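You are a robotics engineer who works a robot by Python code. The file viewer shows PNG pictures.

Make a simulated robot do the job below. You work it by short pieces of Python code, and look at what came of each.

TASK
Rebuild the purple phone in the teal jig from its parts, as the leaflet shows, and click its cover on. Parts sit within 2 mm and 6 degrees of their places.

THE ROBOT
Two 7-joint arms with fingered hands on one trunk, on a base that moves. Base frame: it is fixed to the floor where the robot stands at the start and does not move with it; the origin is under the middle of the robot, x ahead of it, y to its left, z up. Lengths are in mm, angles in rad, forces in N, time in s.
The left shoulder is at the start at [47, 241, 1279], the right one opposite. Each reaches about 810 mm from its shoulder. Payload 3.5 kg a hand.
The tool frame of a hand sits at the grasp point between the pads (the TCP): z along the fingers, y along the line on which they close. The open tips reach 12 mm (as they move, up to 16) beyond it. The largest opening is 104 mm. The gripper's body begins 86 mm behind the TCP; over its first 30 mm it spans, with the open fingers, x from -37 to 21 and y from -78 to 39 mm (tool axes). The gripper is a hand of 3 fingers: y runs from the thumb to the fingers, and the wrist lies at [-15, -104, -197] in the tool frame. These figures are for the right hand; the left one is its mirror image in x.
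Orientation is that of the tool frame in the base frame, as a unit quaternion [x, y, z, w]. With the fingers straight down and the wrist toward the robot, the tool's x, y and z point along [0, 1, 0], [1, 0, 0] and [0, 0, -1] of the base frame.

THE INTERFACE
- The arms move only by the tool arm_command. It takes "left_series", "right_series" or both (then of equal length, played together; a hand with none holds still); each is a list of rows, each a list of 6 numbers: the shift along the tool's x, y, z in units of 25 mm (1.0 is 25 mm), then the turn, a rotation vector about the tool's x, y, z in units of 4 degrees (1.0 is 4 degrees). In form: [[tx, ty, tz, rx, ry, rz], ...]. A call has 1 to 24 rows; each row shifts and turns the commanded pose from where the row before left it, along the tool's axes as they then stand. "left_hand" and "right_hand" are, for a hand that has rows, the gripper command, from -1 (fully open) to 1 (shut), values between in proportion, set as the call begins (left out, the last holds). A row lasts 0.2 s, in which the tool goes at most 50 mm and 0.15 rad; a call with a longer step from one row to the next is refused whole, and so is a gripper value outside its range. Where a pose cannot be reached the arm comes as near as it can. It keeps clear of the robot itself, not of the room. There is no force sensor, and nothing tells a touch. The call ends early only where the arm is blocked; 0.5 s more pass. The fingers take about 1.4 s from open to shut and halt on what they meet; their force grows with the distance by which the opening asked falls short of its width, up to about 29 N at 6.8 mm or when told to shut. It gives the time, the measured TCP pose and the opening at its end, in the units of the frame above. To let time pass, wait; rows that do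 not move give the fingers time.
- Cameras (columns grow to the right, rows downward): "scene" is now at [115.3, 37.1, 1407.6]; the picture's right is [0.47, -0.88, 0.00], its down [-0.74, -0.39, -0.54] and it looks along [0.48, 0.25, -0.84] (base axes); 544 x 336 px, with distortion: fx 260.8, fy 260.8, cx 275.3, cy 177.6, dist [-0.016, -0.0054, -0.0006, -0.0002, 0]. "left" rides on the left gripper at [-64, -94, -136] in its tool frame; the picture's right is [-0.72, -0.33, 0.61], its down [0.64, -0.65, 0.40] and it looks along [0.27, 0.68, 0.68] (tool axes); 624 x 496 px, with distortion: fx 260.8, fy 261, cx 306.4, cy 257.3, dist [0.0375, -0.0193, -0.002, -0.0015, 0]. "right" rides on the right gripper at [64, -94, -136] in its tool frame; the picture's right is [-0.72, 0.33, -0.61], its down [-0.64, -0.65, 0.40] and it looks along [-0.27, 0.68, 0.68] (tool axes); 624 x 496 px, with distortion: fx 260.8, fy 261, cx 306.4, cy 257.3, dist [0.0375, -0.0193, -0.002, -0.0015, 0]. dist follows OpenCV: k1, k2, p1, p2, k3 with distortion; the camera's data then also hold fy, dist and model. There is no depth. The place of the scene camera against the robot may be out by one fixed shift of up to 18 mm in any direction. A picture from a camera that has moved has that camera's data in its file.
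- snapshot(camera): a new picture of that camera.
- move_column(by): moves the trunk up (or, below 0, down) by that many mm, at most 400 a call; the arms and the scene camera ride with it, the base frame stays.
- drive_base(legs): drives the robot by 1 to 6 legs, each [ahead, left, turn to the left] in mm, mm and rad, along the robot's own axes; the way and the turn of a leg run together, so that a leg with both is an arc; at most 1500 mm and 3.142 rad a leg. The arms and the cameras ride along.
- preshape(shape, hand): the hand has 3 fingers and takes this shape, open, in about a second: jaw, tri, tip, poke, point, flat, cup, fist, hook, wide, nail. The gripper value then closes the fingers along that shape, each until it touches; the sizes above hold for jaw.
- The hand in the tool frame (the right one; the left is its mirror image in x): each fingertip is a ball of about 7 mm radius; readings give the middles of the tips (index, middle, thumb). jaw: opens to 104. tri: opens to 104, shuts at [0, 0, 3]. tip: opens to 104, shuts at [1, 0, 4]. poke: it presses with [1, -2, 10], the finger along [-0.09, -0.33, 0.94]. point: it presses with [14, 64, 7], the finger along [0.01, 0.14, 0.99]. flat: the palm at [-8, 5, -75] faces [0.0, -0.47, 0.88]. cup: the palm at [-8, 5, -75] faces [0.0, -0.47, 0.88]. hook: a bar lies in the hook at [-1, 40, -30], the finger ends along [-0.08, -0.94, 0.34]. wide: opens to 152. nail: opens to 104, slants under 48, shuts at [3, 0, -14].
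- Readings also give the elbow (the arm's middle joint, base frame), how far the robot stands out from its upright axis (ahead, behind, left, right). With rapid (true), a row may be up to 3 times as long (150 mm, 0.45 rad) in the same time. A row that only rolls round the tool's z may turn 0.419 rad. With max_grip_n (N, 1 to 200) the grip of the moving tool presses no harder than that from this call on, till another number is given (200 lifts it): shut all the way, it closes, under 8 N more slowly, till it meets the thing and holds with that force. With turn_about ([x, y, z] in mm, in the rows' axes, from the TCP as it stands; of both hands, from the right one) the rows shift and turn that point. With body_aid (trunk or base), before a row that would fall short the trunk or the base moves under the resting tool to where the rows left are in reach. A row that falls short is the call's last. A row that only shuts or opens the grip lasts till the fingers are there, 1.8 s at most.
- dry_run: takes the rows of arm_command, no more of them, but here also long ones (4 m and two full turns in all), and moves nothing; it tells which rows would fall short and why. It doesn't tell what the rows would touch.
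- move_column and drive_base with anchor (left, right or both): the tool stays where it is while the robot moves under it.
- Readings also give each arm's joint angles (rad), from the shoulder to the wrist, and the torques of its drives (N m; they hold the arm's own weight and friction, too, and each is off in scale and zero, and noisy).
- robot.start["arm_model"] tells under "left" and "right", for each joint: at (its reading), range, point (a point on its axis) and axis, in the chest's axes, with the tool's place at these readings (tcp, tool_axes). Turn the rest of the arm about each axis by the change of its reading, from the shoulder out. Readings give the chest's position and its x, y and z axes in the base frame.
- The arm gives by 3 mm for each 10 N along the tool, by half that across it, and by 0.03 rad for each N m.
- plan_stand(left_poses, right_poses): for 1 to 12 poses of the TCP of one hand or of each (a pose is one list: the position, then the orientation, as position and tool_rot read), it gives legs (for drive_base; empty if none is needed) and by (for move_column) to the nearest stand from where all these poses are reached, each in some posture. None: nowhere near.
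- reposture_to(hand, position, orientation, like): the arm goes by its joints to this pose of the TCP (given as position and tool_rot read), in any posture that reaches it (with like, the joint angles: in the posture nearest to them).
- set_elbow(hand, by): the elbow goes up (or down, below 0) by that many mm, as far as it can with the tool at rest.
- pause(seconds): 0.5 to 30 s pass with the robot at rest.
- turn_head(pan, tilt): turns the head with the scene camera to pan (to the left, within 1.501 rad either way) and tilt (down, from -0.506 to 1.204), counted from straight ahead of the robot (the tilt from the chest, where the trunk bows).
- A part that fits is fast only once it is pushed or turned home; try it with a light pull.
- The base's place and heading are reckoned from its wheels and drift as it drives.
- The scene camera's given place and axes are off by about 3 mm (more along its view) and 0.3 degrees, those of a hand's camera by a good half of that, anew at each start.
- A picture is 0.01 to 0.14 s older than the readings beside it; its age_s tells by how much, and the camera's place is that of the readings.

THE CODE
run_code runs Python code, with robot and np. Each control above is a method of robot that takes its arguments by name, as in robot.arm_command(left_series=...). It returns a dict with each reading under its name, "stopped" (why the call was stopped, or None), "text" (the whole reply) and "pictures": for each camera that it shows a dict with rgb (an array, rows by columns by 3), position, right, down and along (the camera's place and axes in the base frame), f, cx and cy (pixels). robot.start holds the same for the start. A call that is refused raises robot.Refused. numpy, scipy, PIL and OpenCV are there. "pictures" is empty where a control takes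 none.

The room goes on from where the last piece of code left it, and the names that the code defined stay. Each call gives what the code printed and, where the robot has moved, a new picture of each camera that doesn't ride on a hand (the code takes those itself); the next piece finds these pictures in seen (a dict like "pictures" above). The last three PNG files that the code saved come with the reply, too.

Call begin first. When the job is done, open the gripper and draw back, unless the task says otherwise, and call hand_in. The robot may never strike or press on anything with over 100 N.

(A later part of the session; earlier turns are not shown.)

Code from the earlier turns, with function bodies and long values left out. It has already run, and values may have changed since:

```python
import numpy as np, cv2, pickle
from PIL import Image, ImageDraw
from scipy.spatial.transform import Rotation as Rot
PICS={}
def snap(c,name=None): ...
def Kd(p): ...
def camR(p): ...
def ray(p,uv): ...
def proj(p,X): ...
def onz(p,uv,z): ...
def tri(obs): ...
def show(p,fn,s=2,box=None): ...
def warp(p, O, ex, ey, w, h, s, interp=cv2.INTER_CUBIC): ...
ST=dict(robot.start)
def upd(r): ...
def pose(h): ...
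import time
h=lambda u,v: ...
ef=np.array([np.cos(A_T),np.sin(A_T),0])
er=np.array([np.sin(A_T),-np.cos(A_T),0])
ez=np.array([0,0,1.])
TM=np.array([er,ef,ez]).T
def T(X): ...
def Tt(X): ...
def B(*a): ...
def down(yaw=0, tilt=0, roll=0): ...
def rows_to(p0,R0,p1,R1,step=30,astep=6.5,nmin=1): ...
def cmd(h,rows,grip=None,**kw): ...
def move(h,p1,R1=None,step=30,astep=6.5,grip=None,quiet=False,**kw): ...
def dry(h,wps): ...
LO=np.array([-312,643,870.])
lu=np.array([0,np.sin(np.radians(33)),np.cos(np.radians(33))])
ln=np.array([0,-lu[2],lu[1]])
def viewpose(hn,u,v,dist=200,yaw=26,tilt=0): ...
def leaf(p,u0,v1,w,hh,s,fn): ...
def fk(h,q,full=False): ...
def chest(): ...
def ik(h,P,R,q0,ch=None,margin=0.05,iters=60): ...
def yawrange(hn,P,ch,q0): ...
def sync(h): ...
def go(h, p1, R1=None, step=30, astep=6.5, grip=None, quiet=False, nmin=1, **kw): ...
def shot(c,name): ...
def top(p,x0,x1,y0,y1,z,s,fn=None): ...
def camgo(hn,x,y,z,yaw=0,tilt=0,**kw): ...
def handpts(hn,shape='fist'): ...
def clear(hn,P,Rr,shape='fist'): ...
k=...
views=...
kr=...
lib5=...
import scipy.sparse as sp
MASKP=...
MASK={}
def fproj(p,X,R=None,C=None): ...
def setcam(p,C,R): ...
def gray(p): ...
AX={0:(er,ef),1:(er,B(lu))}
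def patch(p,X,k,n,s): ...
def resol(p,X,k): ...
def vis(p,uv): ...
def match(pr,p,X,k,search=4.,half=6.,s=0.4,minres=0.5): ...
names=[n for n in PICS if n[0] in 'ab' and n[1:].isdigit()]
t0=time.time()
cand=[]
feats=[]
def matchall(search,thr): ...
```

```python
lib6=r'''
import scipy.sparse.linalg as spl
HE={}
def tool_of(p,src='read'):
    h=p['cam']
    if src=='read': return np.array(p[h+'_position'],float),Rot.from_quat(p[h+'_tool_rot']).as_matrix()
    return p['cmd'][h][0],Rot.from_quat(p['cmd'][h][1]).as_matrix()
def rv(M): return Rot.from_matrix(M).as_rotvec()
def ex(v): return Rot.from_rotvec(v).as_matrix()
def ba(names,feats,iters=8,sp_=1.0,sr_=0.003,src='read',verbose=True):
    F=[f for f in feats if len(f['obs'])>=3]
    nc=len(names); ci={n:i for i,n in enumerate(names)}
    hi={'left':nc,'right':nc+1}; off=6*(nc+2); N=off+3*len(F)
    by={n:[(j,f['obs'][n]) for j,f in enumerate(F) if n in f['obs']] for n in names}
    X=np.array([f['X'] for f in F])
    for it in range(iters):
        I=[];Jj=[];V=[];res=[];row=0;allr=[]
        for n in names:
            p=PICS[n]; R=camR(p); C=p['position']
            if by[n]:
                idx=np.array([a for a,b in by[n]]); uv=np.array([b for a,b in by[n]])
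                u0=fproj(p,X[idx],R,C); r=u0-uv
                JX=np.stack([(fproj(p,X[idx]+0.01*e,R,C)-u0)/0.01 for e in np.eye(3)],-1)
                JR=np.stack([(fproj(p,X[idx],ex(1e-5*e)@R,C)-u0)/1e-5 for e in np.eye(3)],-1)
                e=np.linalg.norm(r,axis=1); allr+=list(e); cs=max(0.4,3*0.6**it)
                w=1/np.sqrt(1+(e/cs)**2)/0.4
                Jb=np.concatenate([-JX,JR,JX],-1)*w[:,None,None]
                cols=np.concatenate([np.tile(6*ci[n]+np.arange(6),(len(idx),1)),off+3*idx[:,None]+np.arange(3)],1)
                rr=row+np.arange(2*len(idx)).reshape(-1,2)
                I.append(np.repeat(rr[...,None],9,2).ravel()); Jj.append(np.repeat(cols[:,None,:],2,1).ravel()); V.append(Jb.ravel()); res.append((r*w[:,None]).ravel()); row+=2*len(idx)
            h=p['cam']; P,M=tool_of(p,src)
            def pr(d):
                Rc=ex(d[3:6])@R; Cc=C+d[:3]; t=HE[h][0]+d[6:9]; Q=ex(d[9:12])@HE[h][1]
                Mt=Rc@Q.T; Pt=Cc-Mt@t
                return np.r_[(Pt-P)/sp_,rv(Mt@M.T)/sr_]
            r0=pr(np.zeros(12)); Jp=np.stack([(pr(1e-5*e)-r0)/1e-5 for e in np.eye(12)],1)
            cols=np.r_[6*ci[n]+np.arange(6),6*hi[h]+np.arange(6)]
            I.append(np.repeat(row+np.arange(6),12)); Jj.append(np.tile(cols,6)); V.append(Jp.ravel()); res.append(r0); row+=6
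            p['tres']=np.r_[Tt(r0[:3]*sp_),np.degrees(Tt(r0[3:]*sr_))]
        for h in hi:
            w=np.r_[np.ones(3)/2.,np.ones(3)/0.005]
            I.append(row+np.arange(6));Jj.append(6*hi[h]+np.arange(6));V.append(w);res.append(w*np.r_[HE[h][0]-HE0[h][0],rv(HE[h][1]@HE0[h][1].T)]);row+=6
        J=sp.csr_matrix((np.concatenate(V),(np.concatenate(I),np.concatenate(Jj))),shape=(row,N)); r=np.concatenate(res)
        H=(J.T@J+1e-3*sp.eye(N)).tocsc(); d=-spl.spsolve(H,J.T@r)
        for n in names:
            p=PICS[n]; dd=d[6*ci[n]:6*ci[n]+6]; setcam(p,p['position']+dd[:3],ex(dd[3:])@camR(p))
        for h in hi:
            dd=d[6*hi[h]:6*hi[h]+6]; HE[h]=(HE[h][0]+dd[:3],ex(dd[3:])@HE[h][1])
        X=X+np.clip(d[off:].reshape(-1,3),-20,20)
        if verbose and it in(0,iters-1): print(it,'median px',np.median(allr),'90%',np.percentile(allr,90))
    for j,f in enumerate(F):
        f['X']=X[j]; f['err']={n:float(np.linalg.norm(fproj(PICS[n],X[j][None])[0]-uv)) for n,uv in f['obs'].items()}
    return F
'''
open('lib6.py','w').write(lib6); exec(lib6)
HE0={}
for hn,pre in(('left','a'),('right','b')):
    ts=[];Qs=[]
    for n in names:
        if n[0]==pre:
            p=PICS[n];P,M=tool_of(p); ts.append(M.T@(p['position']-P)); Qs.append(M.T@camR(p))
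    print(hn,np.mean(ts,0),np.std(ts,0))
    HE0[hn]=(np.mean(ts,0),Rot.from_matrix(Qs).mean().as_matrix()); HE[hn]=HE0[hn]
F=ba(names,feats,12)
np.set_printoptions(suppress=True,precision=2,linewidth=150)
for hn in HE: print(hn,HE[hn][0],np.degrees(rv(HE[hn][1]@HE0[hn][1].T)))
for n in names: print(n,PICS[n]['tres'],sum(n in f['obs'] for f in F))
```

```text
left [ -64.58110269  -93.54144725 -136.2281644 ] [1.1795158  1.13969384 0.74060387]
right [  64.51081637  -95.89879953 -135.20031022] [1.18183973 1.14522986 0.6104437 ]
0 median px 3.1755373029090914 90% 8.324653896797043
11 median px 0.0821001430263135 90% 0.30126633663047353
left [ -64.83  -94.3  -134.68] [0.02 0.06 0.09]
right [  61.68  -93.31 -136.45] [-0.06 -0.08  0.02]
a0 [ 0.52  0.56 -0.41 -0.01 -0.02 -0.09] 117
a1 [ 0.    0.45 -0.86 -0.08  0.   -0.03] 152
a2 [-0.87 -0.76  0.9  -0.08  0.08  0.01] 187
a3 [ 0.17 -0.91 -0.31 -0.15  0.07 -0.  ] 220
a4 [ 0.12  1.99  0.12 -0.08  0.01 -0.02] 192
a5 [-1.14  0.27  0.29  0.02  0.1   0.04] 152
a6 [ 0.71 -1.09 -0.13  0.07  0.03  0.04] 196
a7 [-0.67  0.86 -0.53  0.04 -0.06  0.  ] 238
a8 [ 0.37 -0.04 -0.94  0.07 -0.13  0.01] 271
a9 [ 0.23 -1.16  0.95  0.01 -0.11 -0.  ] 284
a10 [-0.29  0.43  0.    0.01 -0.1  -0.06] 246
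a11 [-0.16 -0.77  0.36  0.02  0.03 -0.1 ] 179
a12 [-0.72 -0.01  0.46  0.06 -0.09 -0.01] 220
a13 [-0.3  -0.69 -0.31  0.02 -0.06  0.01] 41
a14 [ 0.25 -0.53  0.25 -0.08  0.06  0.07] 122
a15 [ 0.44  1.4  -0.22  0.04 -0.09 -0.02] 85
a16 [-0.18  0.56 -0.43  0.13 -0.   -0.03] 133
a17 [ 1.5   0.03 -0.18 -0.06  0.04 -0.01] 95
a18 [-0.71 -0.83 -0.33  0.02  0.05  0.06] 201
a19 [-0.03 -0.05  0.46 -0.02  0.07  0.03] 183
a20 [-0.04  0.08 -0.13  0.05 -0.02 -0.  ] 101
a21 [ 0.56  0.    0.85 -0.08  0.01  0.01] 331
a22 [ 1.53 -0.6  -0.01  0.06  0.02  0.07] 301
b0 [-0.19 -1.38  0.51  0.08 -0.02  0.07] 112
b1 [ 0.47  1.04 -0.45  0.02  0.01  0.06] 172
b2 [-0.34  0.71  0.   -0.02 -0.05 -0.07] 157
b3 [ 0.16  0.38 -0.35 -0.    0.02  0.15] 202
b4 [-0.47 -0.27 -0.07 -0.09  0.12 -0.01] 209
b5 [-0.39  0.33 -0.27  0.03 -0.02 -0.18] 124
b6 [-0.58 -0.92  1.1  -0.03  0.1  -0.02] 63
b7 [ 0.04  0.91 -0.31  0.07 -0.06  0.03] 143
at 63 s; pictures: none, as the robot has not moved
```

```python
matchall(2.5,0.9)
F=ba(names,feats,8,sp_=0.7,sr_=0.0015)
for f in feats:
    if 'err' in f: f['obs']={n:uv for n,uv in f['obs'].items() if f['err'].get(n,0)<0.8 or n==f['ref']}
F=ba(names,feats,8,sp_=0.7,sr_=0.0015)
for hn in HE: print(hn,HE[hn][0],np.degrees(rv(HE[hn][1]@HE0[hn][1].T)))
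def truetool(p):
    h=p['cam']; M=camR(p)@HE[h][1].T; return p['position']-M@HE[h][0],M
for n in names:
    p=PICS[n]; P,M=truetool(p); Pc,Mc=tool_of(p,'cmd'); h_=p['cam']
    c=np.array(p['st']['chest position']);C=np.array(p['st']['chest axes']).T
    pf,Mf=fk(h_,p['st'][h_+'_joint angles'])
    print(n,'read',p['tres'][:3],'cmd',Tt(P-Pc),np.degrees(Tt(rv(M@Mc.T))),'fk',Tt(P-c-C@pf),c)
```

```text
0 median px 0.08937824434899905 90% 0.3513201169998647
7 median px 0.08141251471541733 90% 0.29170943837675595
0 median px 0.07992864543518835 90% 0.2588199686913731
7 median px 0.07915753095345412 90% 0.2587527255360506
left [ -64.83  -94.29 -134.58] [0.02 0.06 0.1 ]
right [  61.62  -93.27 -136.35] [-0.06 -0.09  0.03]
a0 read [ 0.5   0.57 -0.39] cmd [-1.35  0.68  0.21] [-0.24  0.1   0.34] fk [-1.09  0.6   0.36] [  26.8   -0.3 1281.7]
a1 read [ 0.01  0.46 -0.85] cmd [-1.75  0.99  2.35] [-0.15  0.1   0.49] fk [-0.18  0.1   0.12] [  26.8   -0.1 1281.7]
a2 read [-0.85 -0.75  0.89] cmd [-1.46  1.98  2.69] [-0.14  0.17  0.54] fk [0.19 0.65 0.97] [  26.9   -0.4 1281.7]
a3 read [ 0.19 -0.88 -0.35] cmd [-0.89  1.68  2.85] [-0.2   0.16  0.51] fk [-0.01  0.51  0.57] [  26.9   -0.3 1281.7]
a4 read [0.15 2.   0.1 ] cmd [-1.98  1.96  1.  ] [-0.22  0.19  0.57] fk [0.03 0.39 0.48] [  27.2   -0.5 1280.3]
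a5 read [-1.1   0.25  0.31] cmd [-2.7   1.14  1.11] [-0.22  0.2   0.55] fk [-0.28  0.47  0.19] [  27.    -0.5 1280.3]
a6 read [ 0.76 -1.12 -0.11] cmd [-3.62  1.74 -0.9 ] [-0.09  0.05  0.56] fk [-0.4   0.53  0.28] [  27.    -0.5 1280.3]
a7 read [-0.66  0.86 -0.54] cmd [-2.36  1.6   0.66] [-0.19  0.05  0.51] fk [-0.42  0.58  0.68] [  27.    -0.8 1280.8]
a8 read [ 0.39 -0.04 -0.93] cmd [-2.15  0.16  2.37] [-0.17 -0.02  0.44] fk [-0.96  0.86  0.9 ] [  26.9   -0.5 1280.8]
a9 read [ 0.22 -1.16  0.96] cmd [-2.2  -0.09  1.76] [-0.23  0.    0.51] fk [-0.3   0.02 -0.13] [  26.8   -0.2 1280.6]
a10 read [-0.28  0.43  0.03] cmd [-1.41  0.03  0.33] [-0.22  0.01  0.47] fk [-0.1  -0.14 -0.06] [  26.9   -0.5 1280.6]
a11 read [-0.15 -0.76  0.41] cmd [-2.4   0.54  0.91] [-0.25 -0.02  0.43] fk [-0.4   0.2   0.29] [  27.    -0.5 1280.6]
a12 read [-0.7   0.02  0.52] cmd [-2.29  1.66  1.62] [-0.02 -0.22  0.12] fk [-0.14 -0.05 -0.54] [  26.3   -0.1 1282.1]
a13 read [-0.25 -0.67 -0.23] cmd [-1.32  0.88  1.27] [-0.34  0.03  0.33] fk [-0.19 -0.31 -0.61] [  26.4   -0.2 1282.1]
a14 read [ 0.22 -0.49  0.21] cmd [-2.21  0.08  1.71] [-0.53  0.07  0.27] fk [ 0.71  0.23 -0.16] [  26.5   -0.2 1282.1]
a15 read [ 0.45  1.46 -0.21] cmd [-3.18  0.26  0.69] [-0.43 -0.13  0.3 ] fk [0.36 0.52 0.32] [  26.4   -0.1 1282.1]
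a16 read [-0.18  0.62 -0.43] cmd [-0.35  3.02  0.17] [-0.35 -0.14  0.09] fk [ 0.11  0.24 -0.54] [  26.4    0.1 1282.1]
a17 read [ 1.49  0.06 -0.25] cmd [0.34 1.68 0.25] [-0.15 -0.09  0.12] fk [-0.    0.75 -0.01] [  26.6   -0.2 1282.1]
a18 read [-0.76 -0.82 -0.33] cmd [-2.25  1.8   1.87] [-0.2  -0.31  0.34] fk [ 0.03  0.5  -0.14] [  26.4   -0.2 1282.1]
a19 read [-0.04 -0.05  0.45] cmd [-1.52  2.04  0.05] [-0.46 -0.32  0.27] fk [ 0.25  0.28 -1.43] [  27.3    0.1 1281.9]
a20 read [ 0.01  0.11 -0.09] cmd [-4.05  0.77  1.61] [-0.38 -0.04  0.09] fk [ 0.05 -0.35 -1.83] [  27.3    0.1 1281.9]
a21 read [ 0.54 -0.02  0.81] cmd [-2.97  1.32  0.01] [-0.19  0.02 -0.02] fk [-0.91  1.62  0.11] [  26.3   -0.8 1281.3]
a22 read [ 1.56 -0.55  0.  ] cmd [-2.5   1.37  0.1 ] [-0.06 -0.24  0.2 ] fk [-0.57  0.97 -0.4 ] [  25.8   -0.6 1281.3]
b0 read [-0.21 -1.43  0.6 ] cmd [ 1.66 -1.85 -0.  ] [-0.11 -0.    0.18] fk [-0.58  0.49 -0.13] [  26.2   -0.7 1281.3]
b1 read [ 0.41  0.99 -0.41] cmd [ 1.27 -1.47  1.29] [-0.15  0.03  0.16] fk [-0.02  1.3   0.31] [  26.1   -1.  1281.3]
b2 read [-0.39  0.66  0.  ] cmd [ 2.91 -0.07  2.5 ] [0.23 0.02 0.14] fk [-0.11  1.52  0.51] [  25.8   -0.8 1281.3]
b3 read [ 0.12  0.35 -0.32] cmd [1.97 1.06 0.78] [ 0.07 -0.07 -0.28] fk [-0.94  0.92  0.19] [  26.1   -0.7 1281.3]
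b4 read [-0.48 -0.35 -0.2 ] cmd [ 1.55 -0.67  1.  ] [0.19 0.07 0.14] fk [-0.96  0.29  0.08] [  26.8   -0.7 1280.5]
b5 read [-0.35  0.27 -0.35] cmd [ 2.42 -1.81  2.15] [ 0.25 -0.13  0.17] fk [-1.08 -0.02 -0.28] [  26.7   -1.  1280.5]
b6 read [-0.65 -0.89  0.99] cmd [ 0.46 -0.24  2.39] [0.4  0.32 0.04] fk [-0.75  0.96  0.31] [  26.6   -0.9 1281. ]
b7 read [ 0.04  0.86 -0.32] cmd [ 0.52 -0.02  2.48] [0.11 0.3  0.33] fk [-1.39  0.26  0.04] [  26.6   -1.  1281. ]
at 63 s; pictures: none, as the robot has not moved
```

```python
G=[f for f in F if len(f['obs'])>=4 and np.mean(list(f['err'].values()))<0.25]
print(len(F),len(G))
def mosaic(ns,x0,x1,y0,y1,z,s,pw=4,stack=False):
    W,H=int(round((x1-x0)*s)),int(round((y1-y0)*s))
    a,b=np.meshgrid(x0+(np.arange(W)+.5)/s,y1-(np.arange(H)+.5)/s)
    X=np.stack([a,b,np.zeros_like(a)+z],-1)@TM.T
    acc=np.zeros((H,W,3));ws=np.zeros((H,W));st=[]
    for n in ns:
        p=PICS[n]; uv=fproj(p,X).astype(np.float32)
        m=cv2.remap(p.get('mask',MASK[p['cam']]),uv[...,0],uv[...,1],cv2.INTER_NEAREST)
        im=cv2.remap(p['rgb'],uv[...,0],uv[...,1],cv2.INTER_CUBIC)
        d=X-p['position']; r=np.linalg.norm(d,axis=-1); dep=np.maximum(d@p['along'],1)
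        w=m*((200/dep)*(np.abs(d[...,2])/r))**pw
        acc+=im*w[...,None]; ws+=w; st.append((im,m))
    if stack: return st
    return (acc/np.maximum(ws,1e-30)[...,None]).astype(np.uint8)
im=Image.fromarray(mosaic([n for n in names if n[0]=='a'],-330,130,335,655,876,3.2,pw=12)); d=ImageDraw.Draw(im)
for f in G:
    x,y,z=Tt(f['X'])
    if f['k']==0: u,v=(x+330)*3.2,(655-y)*3.2; d.ellipse([u-2,v-2,u+2,v+2],fill='red'); d.text((u+3,v-5),f'{z-860:.1f}',fill=(0,255,255) if z>870 else (255,255,0))
im.save('a.png')
```

```text
653 513
at 63 s; pictures: a.png
```

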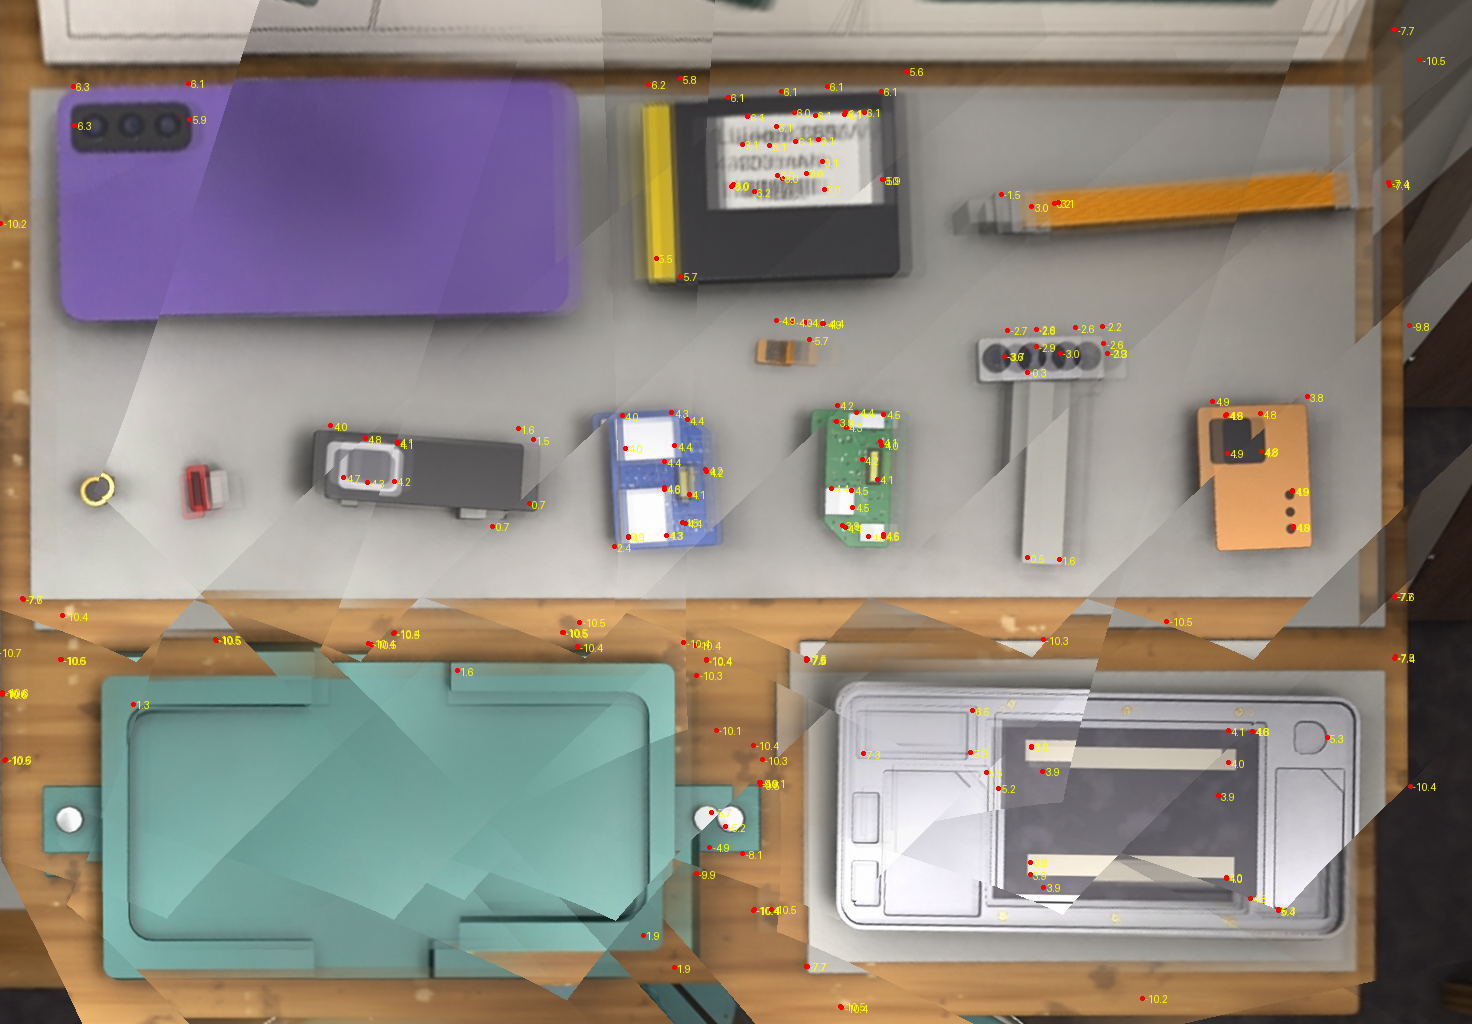

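```python
Lp=np.array([Tt(f['X']) for f in G if f['k']==1]); 
c=Lp.mean(0); 
for _ in range(3):
    nrm=np.linalg.svd(Lp-c)[2][2]; dd=(Lp-c)@nrm; Lp=Lp[np.abs(dd)<3*np.std(dd)]; c=Lp.mean(0)
nrm*=np.sign(nrm[2]); print('leaflet',c,nrm,np.degrees(np.arcsin(nrm[2])),np.std(dd),(c-LO)@ln, np.degrees(np.arctan2(nrm[0],-nrm[1])))
Tp=np.array([Tt(f['X']) for f in G if f['k']==0 and abs(f['X'][2]-849.6)<0.8])
co=np.linalg.lstsq(np.c_[Tp[:,:2]-[-200,400],np.ones(len(Tp))],Tp[:,2],rcond=None)[0]; print(len(Tp),co*[1000,1000,1])
ln=nrm; lu=np.cross(ln,[1,0,0]); lu/=np.linalg.norm(lu); lu*=np.sign(lu[2])
LO=c+lu*(850-c[2])/lu[2]; LO[0]=-312; print(LO,lu,ln)
AX[1]=(er,B(lu))
feats=[f for f in F]
cand=[]
for n in names:
    p=PICS[n]
    for z in(850,864):
        O,w,hh=(B(-520,680,z),650,350)
        im=cv2.cvtColor(warp(p,O,er,-ef,w,hh,2),cv2.COLOR_RGB2GRAY)
        q=dict(p); q['rgb']=cv2.erode(MASK[p['cam']],np.ones((21,21),np.uint8))*255
        mk=(warp(q,O,er,-ef,w,hh,2,cv2.INTER_NEAREST)>0).astype(np.uint8)
        cs=cv2.goodFeaturesToTrack(cv2.GaussianBlur(im,(0,0),1),400,0.001,10,mask=mk,blockSize=9)
        for c in cs[:,0]:
            X=O+er*(c[0]+.5)/2-ef*(c[1]+.5)/2
            r=resol(p,X,0)
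            if r>0.9: cand.append((r,n,0,X))
cand.sort(key=lambda c:-c[0]); new=[]
XX=[f['X'] for f in feats]
for r,n,k_,X in cand:
    if np.min(np.linalg.norm(np.array(XX)-X,axis=1))>5:
        new.append({'ref':n,'k':k_,'X':X,'uv':fproj(PICS[n],X[None])[0]}); XX.append(X)
print(len(new))
feats=feats+new
t0=time.time(); matchall(2.5,0.88); print(time.time()-t0)
F=ba(names,feats,6,sp_=0.7,sr_=0.0015)
for f in F: f['obs']={n:uv for n,uv in f['obs'].items() if f['err'].get(n,0)<0.7 or n==f['ref']}
F=ba(names,F,6,sp_=0.7,sr_=0.0015)
G=[f for f in F if len(f['obs'])>=4 and np.mean(list(f['err'].values()))<0.25]; print(len(F),len(G))
for hn in HE: print(hn,HE[hn][0],np.degrees(rv(HE[hn][1]@HE0[hn][1].T)))
pickle.dump((G,HE,HE0,LO,lu,ln),open('map.pkl','wb'))
```

```text
leaflet [-106.06  734.56  995.18] [ 0.   -0.87  0.5 ] 30.026451629364118 0.133946299819285 -8.611430221126302 0.11078199410457035
49 [  0.52   0.59 849.57]
[-312.    650.65  850.  ] [-0.    0.5   0.87] [ 0.   -0.87  0.5 ]
2637
110.30090379714966
0 median px 0.10850136648213524 90% 1.158445260209224
5 median px 0.09554051922682709 90% 0.37295241348227776
0 median px 0.0911491680649419 90% 0.31105363419308935
5 median px 0.09035999799669334 90% 0.30452322195914133
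981 678
left [ -64.84  -94.25 -134.58] [0.02 0.06 0.1 ]
right [  61.62  -93.26 -136.33] [-0.05 -0.09  0.03]
at 63 s; pictures: none, as the robot has not moved
```

```python
def grid(im,x0,x1,y0,y1,s,st=10,label=None,lines=False):
    im=Image.fromarray(np.ascontiguousarray(im)); d=ImageDraw.Draw(im)
    xs=np.arange(np.ceil(x0/st)*st,x1,st); ys=np.arange(np.ceil(y0/st)*st,y1,st)
    for x in xs:
        u=(x-x0)*s; d.line([u,0,u,6],fill=(255,0,0)); d.text((u+2,4),f'{x:.0f}',fill=(255,0,0))
        for y in ys:
            v=(y1-y)*s; d.line([u-2,v,u+2,v],fill=(255,0,0)); d.line([u,v-2,u,v+2],fill=(255,0,0))
    for y in ys:
        v=(y1-y)*s; d.line([0,v,6,v],fill=(255,0,0)); d.text((8,v-5),f'{y:.0f}',fill=(255,0,0))
    if label: d.rectangle([0,im.height-13,7*len(label),im.height],fill=(0,0,0)); d.text((2,im.height-13),label,fill=(255,255,0))
    return im
def tile(ims,nc,fn):
    w=max(i.width for i in ims)+4;hh=max(i.height for i in ims)+4
    o=Image.new('RGB',(w*nc,hh*int(np.ceil(len(ims)/nc))))
    for i,im in enumerate(ims): o.paste(im,((i%nc)*w,(i//nc)*hh))
    o.save(fn)
def views(ns,x0,x1,y0,y1,z,s,nc,fn,st=10):
    tile([grid(top(PICS[n],x0,x1,y0,y1,z,s),x0,x1,y0,y1,s,st,f'{n} z{z} cam {T(PICS[n]["position"])}') for n in ns],nc,fn)
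def best(x,y,z,n=6,pool=None):
    X=B(x,y,z); o=[(resol(PICS[m],X,0),m) for m in (pool or names) if vis(PICS[m],fproj(PICS[m],X+np.array([[10,10,0],[-10,10,0],[10,-10,0],[-10,-10,0.]])))]
    return [m for r,m in sorted(o,reverse=True)[:n]]
print(best(-40,405,865),best(20,405,865),best(80,405,865),best(-200,405,862))
views(['a8','b4'],-80,110,355,455,867,7,1,'a.png')
views(['a6','b0'],-80,110,355,455,867,7,1,'b.png')
views(['a10','a13'],-330,-80,345,460,861.7,5.5,1,'c.png')
```

```text
['a7', 'a17', 'b4', 'b5', 'a18', 'a14'] ['b1', 'a6', 'b6', 'b4', 'a17', 'a16'] ['a6', 'b0', 'b6', 'b4', 'a18', 'a17'] ['a10', 'a9', 'a21', 'a20', 'a13', 'a22']
at 63 s; pictures: a.png, b.png, c.png
```

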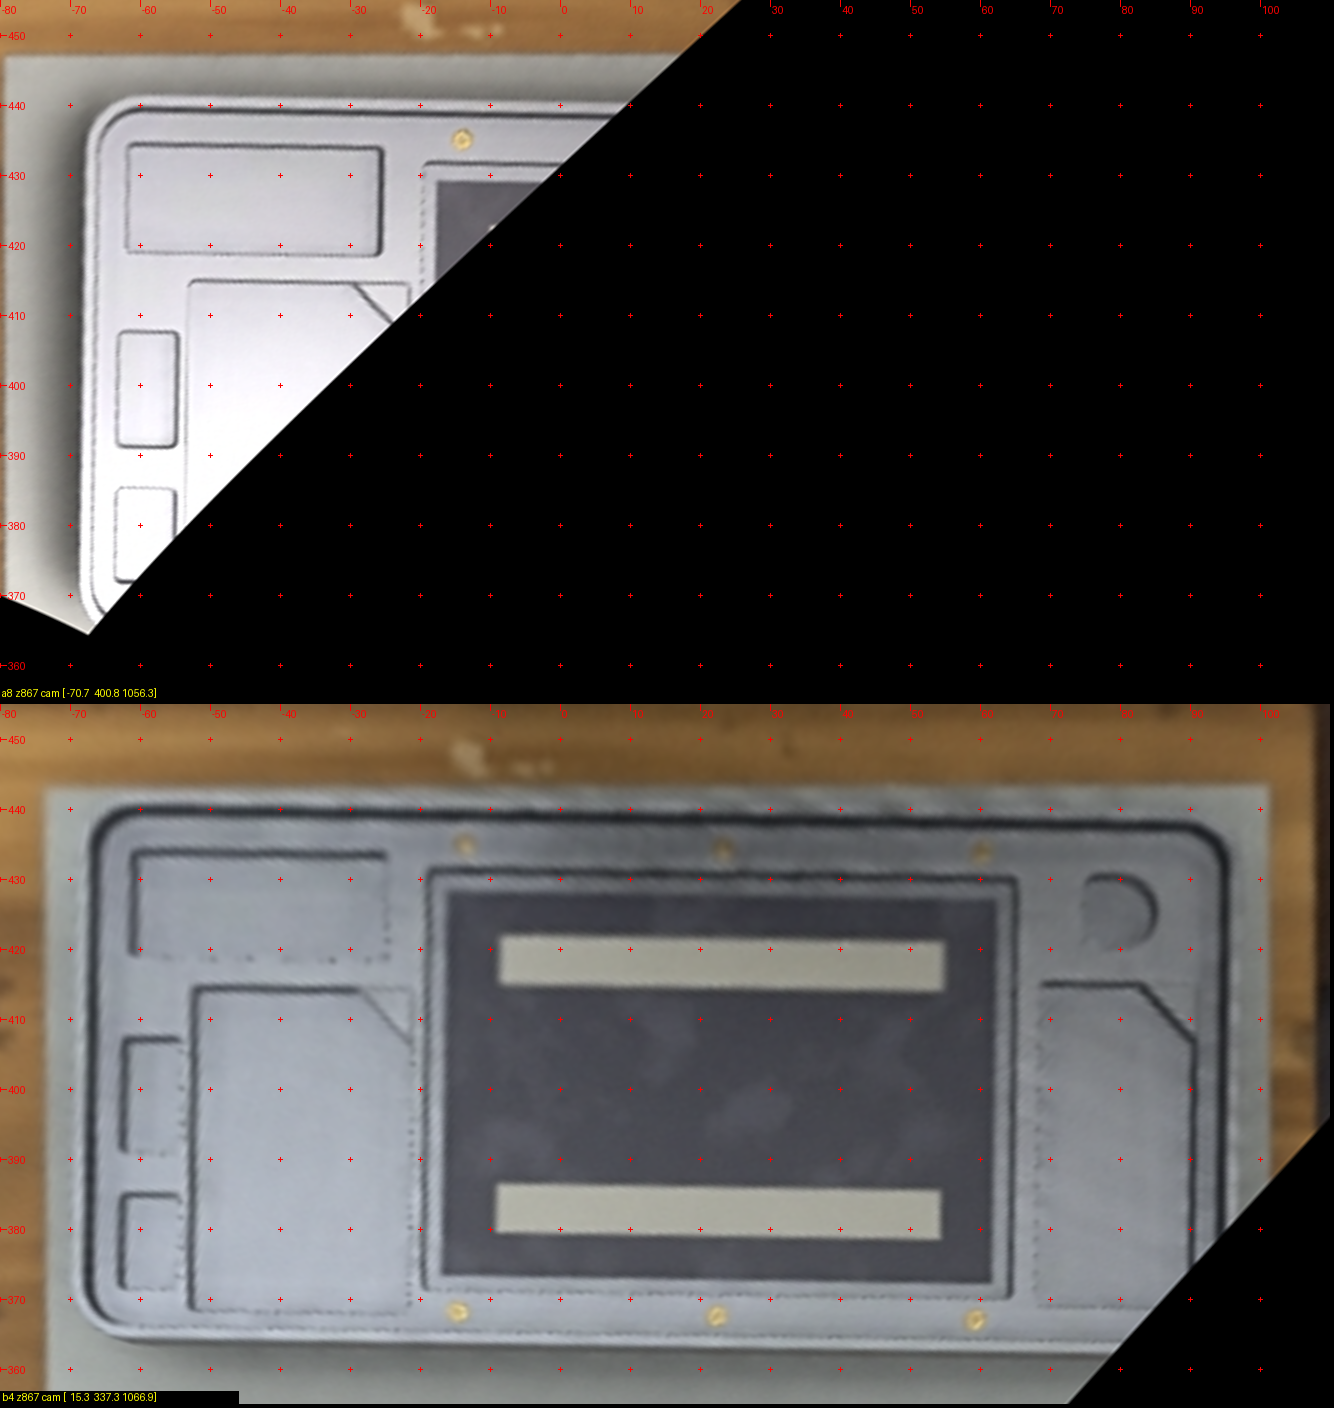

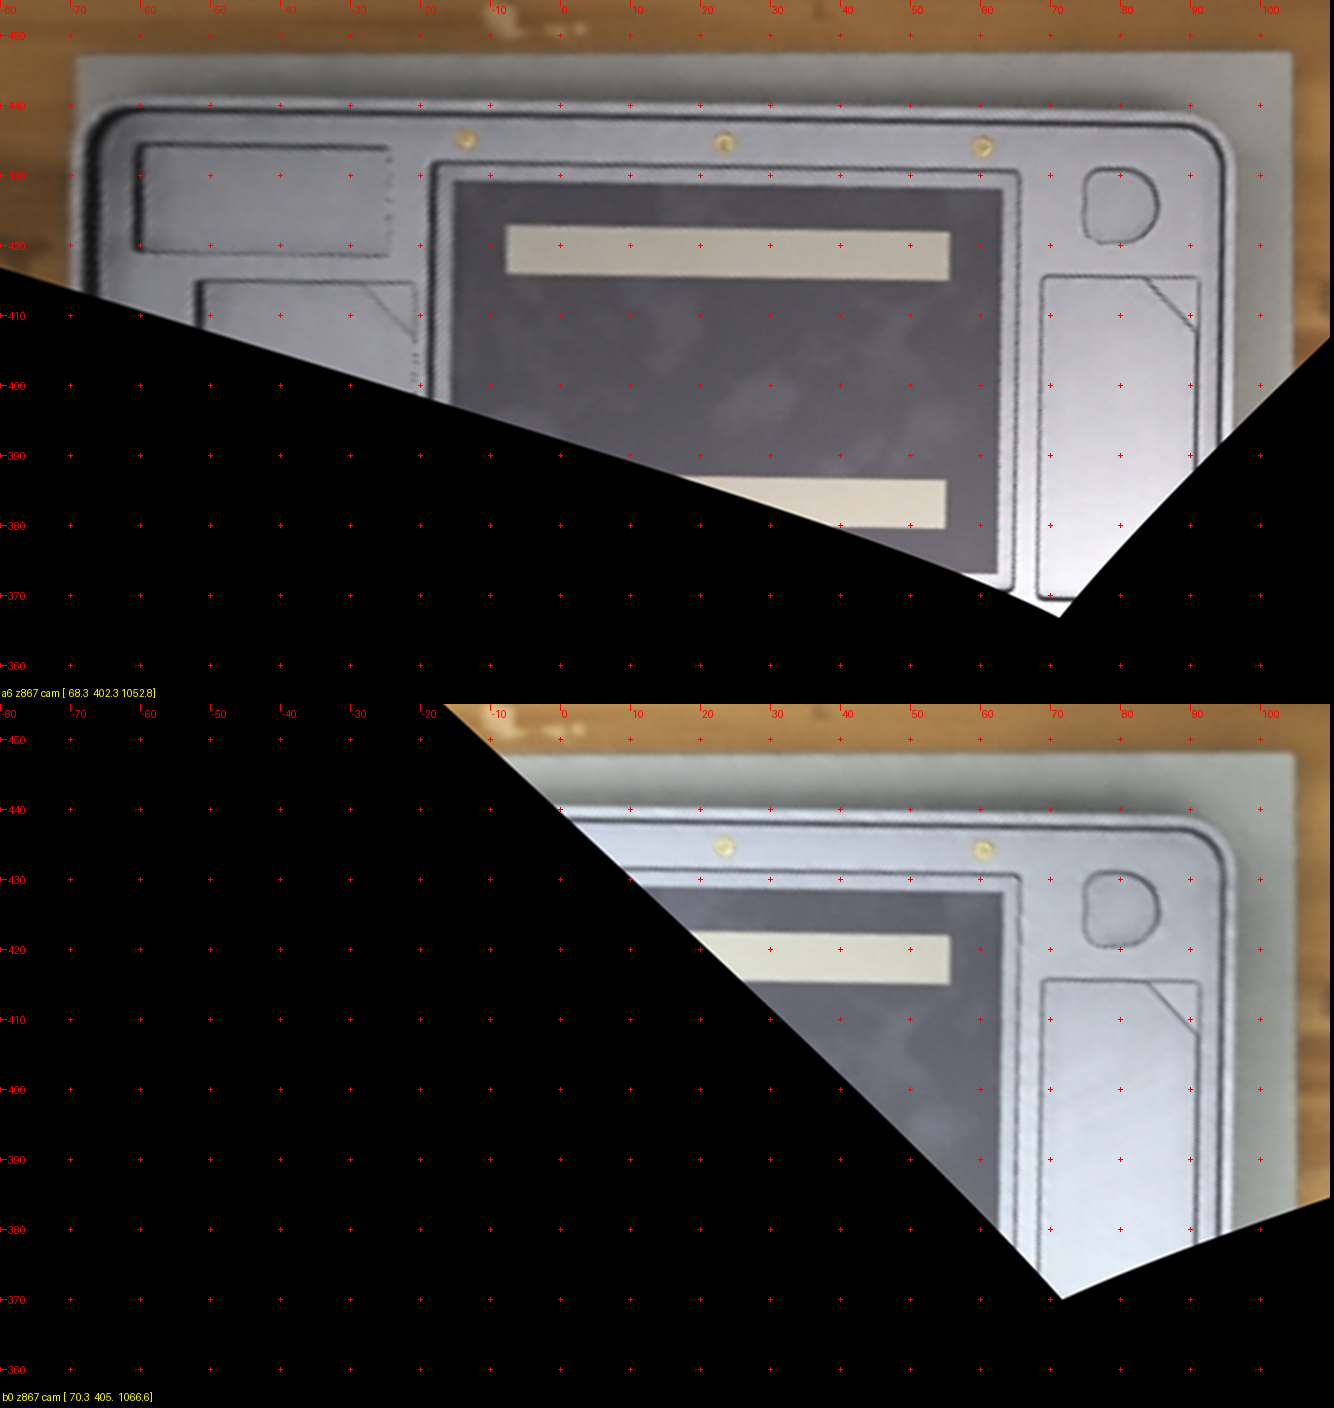

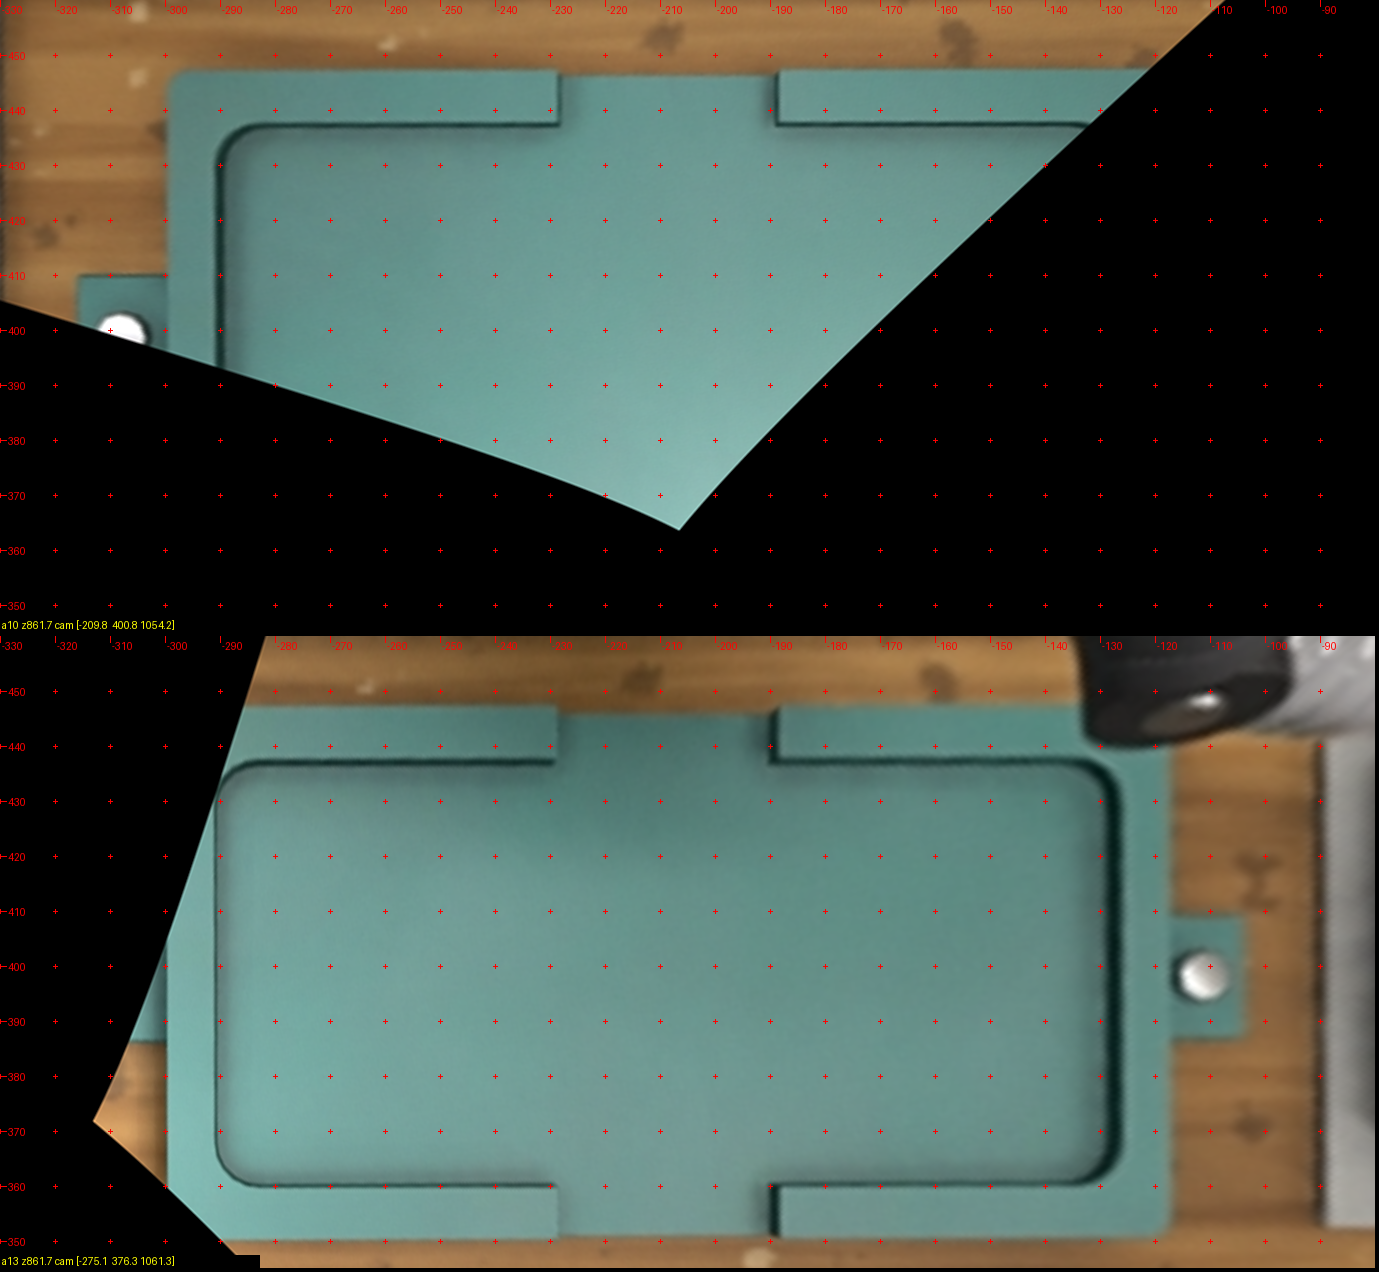

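```python
def crops(X,ns,half,s,nc,fn,up=True):
    # virtual camera that looks straight at X from each picture's place, z up
    ims=[]
    for n in ns:
        p=PICS[n]; v=B(X)-p['position']; d=np.linalg.norm(v); v/=d
        r=np.cross(v,ez); r/=np.linalg.norm(r); dn=np.cross(v,r)
        im=Image.fromarray(warp(p,B(X)-r*half[0]-dn*half[1],r,dn,2*half[0],2*half[1],s)); dr=ImageDraw.Draw(im)
        t=Tt(v); dr.text((2,2),f'{n} az {np.degrees(np.arctan2(t[1],t[0])):.0f} el {np.degrees(np.arcsin(-t[2])):.0f} d {d:.0f}',fill=(255,0,0)); ims.append(im)
    tile(ims,nc,fn)
ns=best(-283,503,857,12); print(ns)
crops((-283,502,857),ns,(28,20),7,3,'a.png')
ns=best(-195,505,860,9)
crops((-195,505,860),ns,(42,30),5.5,3,'b.png')
ns=best(-5,553,856,9)
crops((-5,553,856),ns,(25,20),9,3,'c.png')
```

```text
['a15', 'a0', 'a1', 'a2', 'a11', 'a10', 'a22', 'a21', 'a20', 'a12', 'a9', 'a8']
at 63 s; pictures: a.png, b.png, c.png
```

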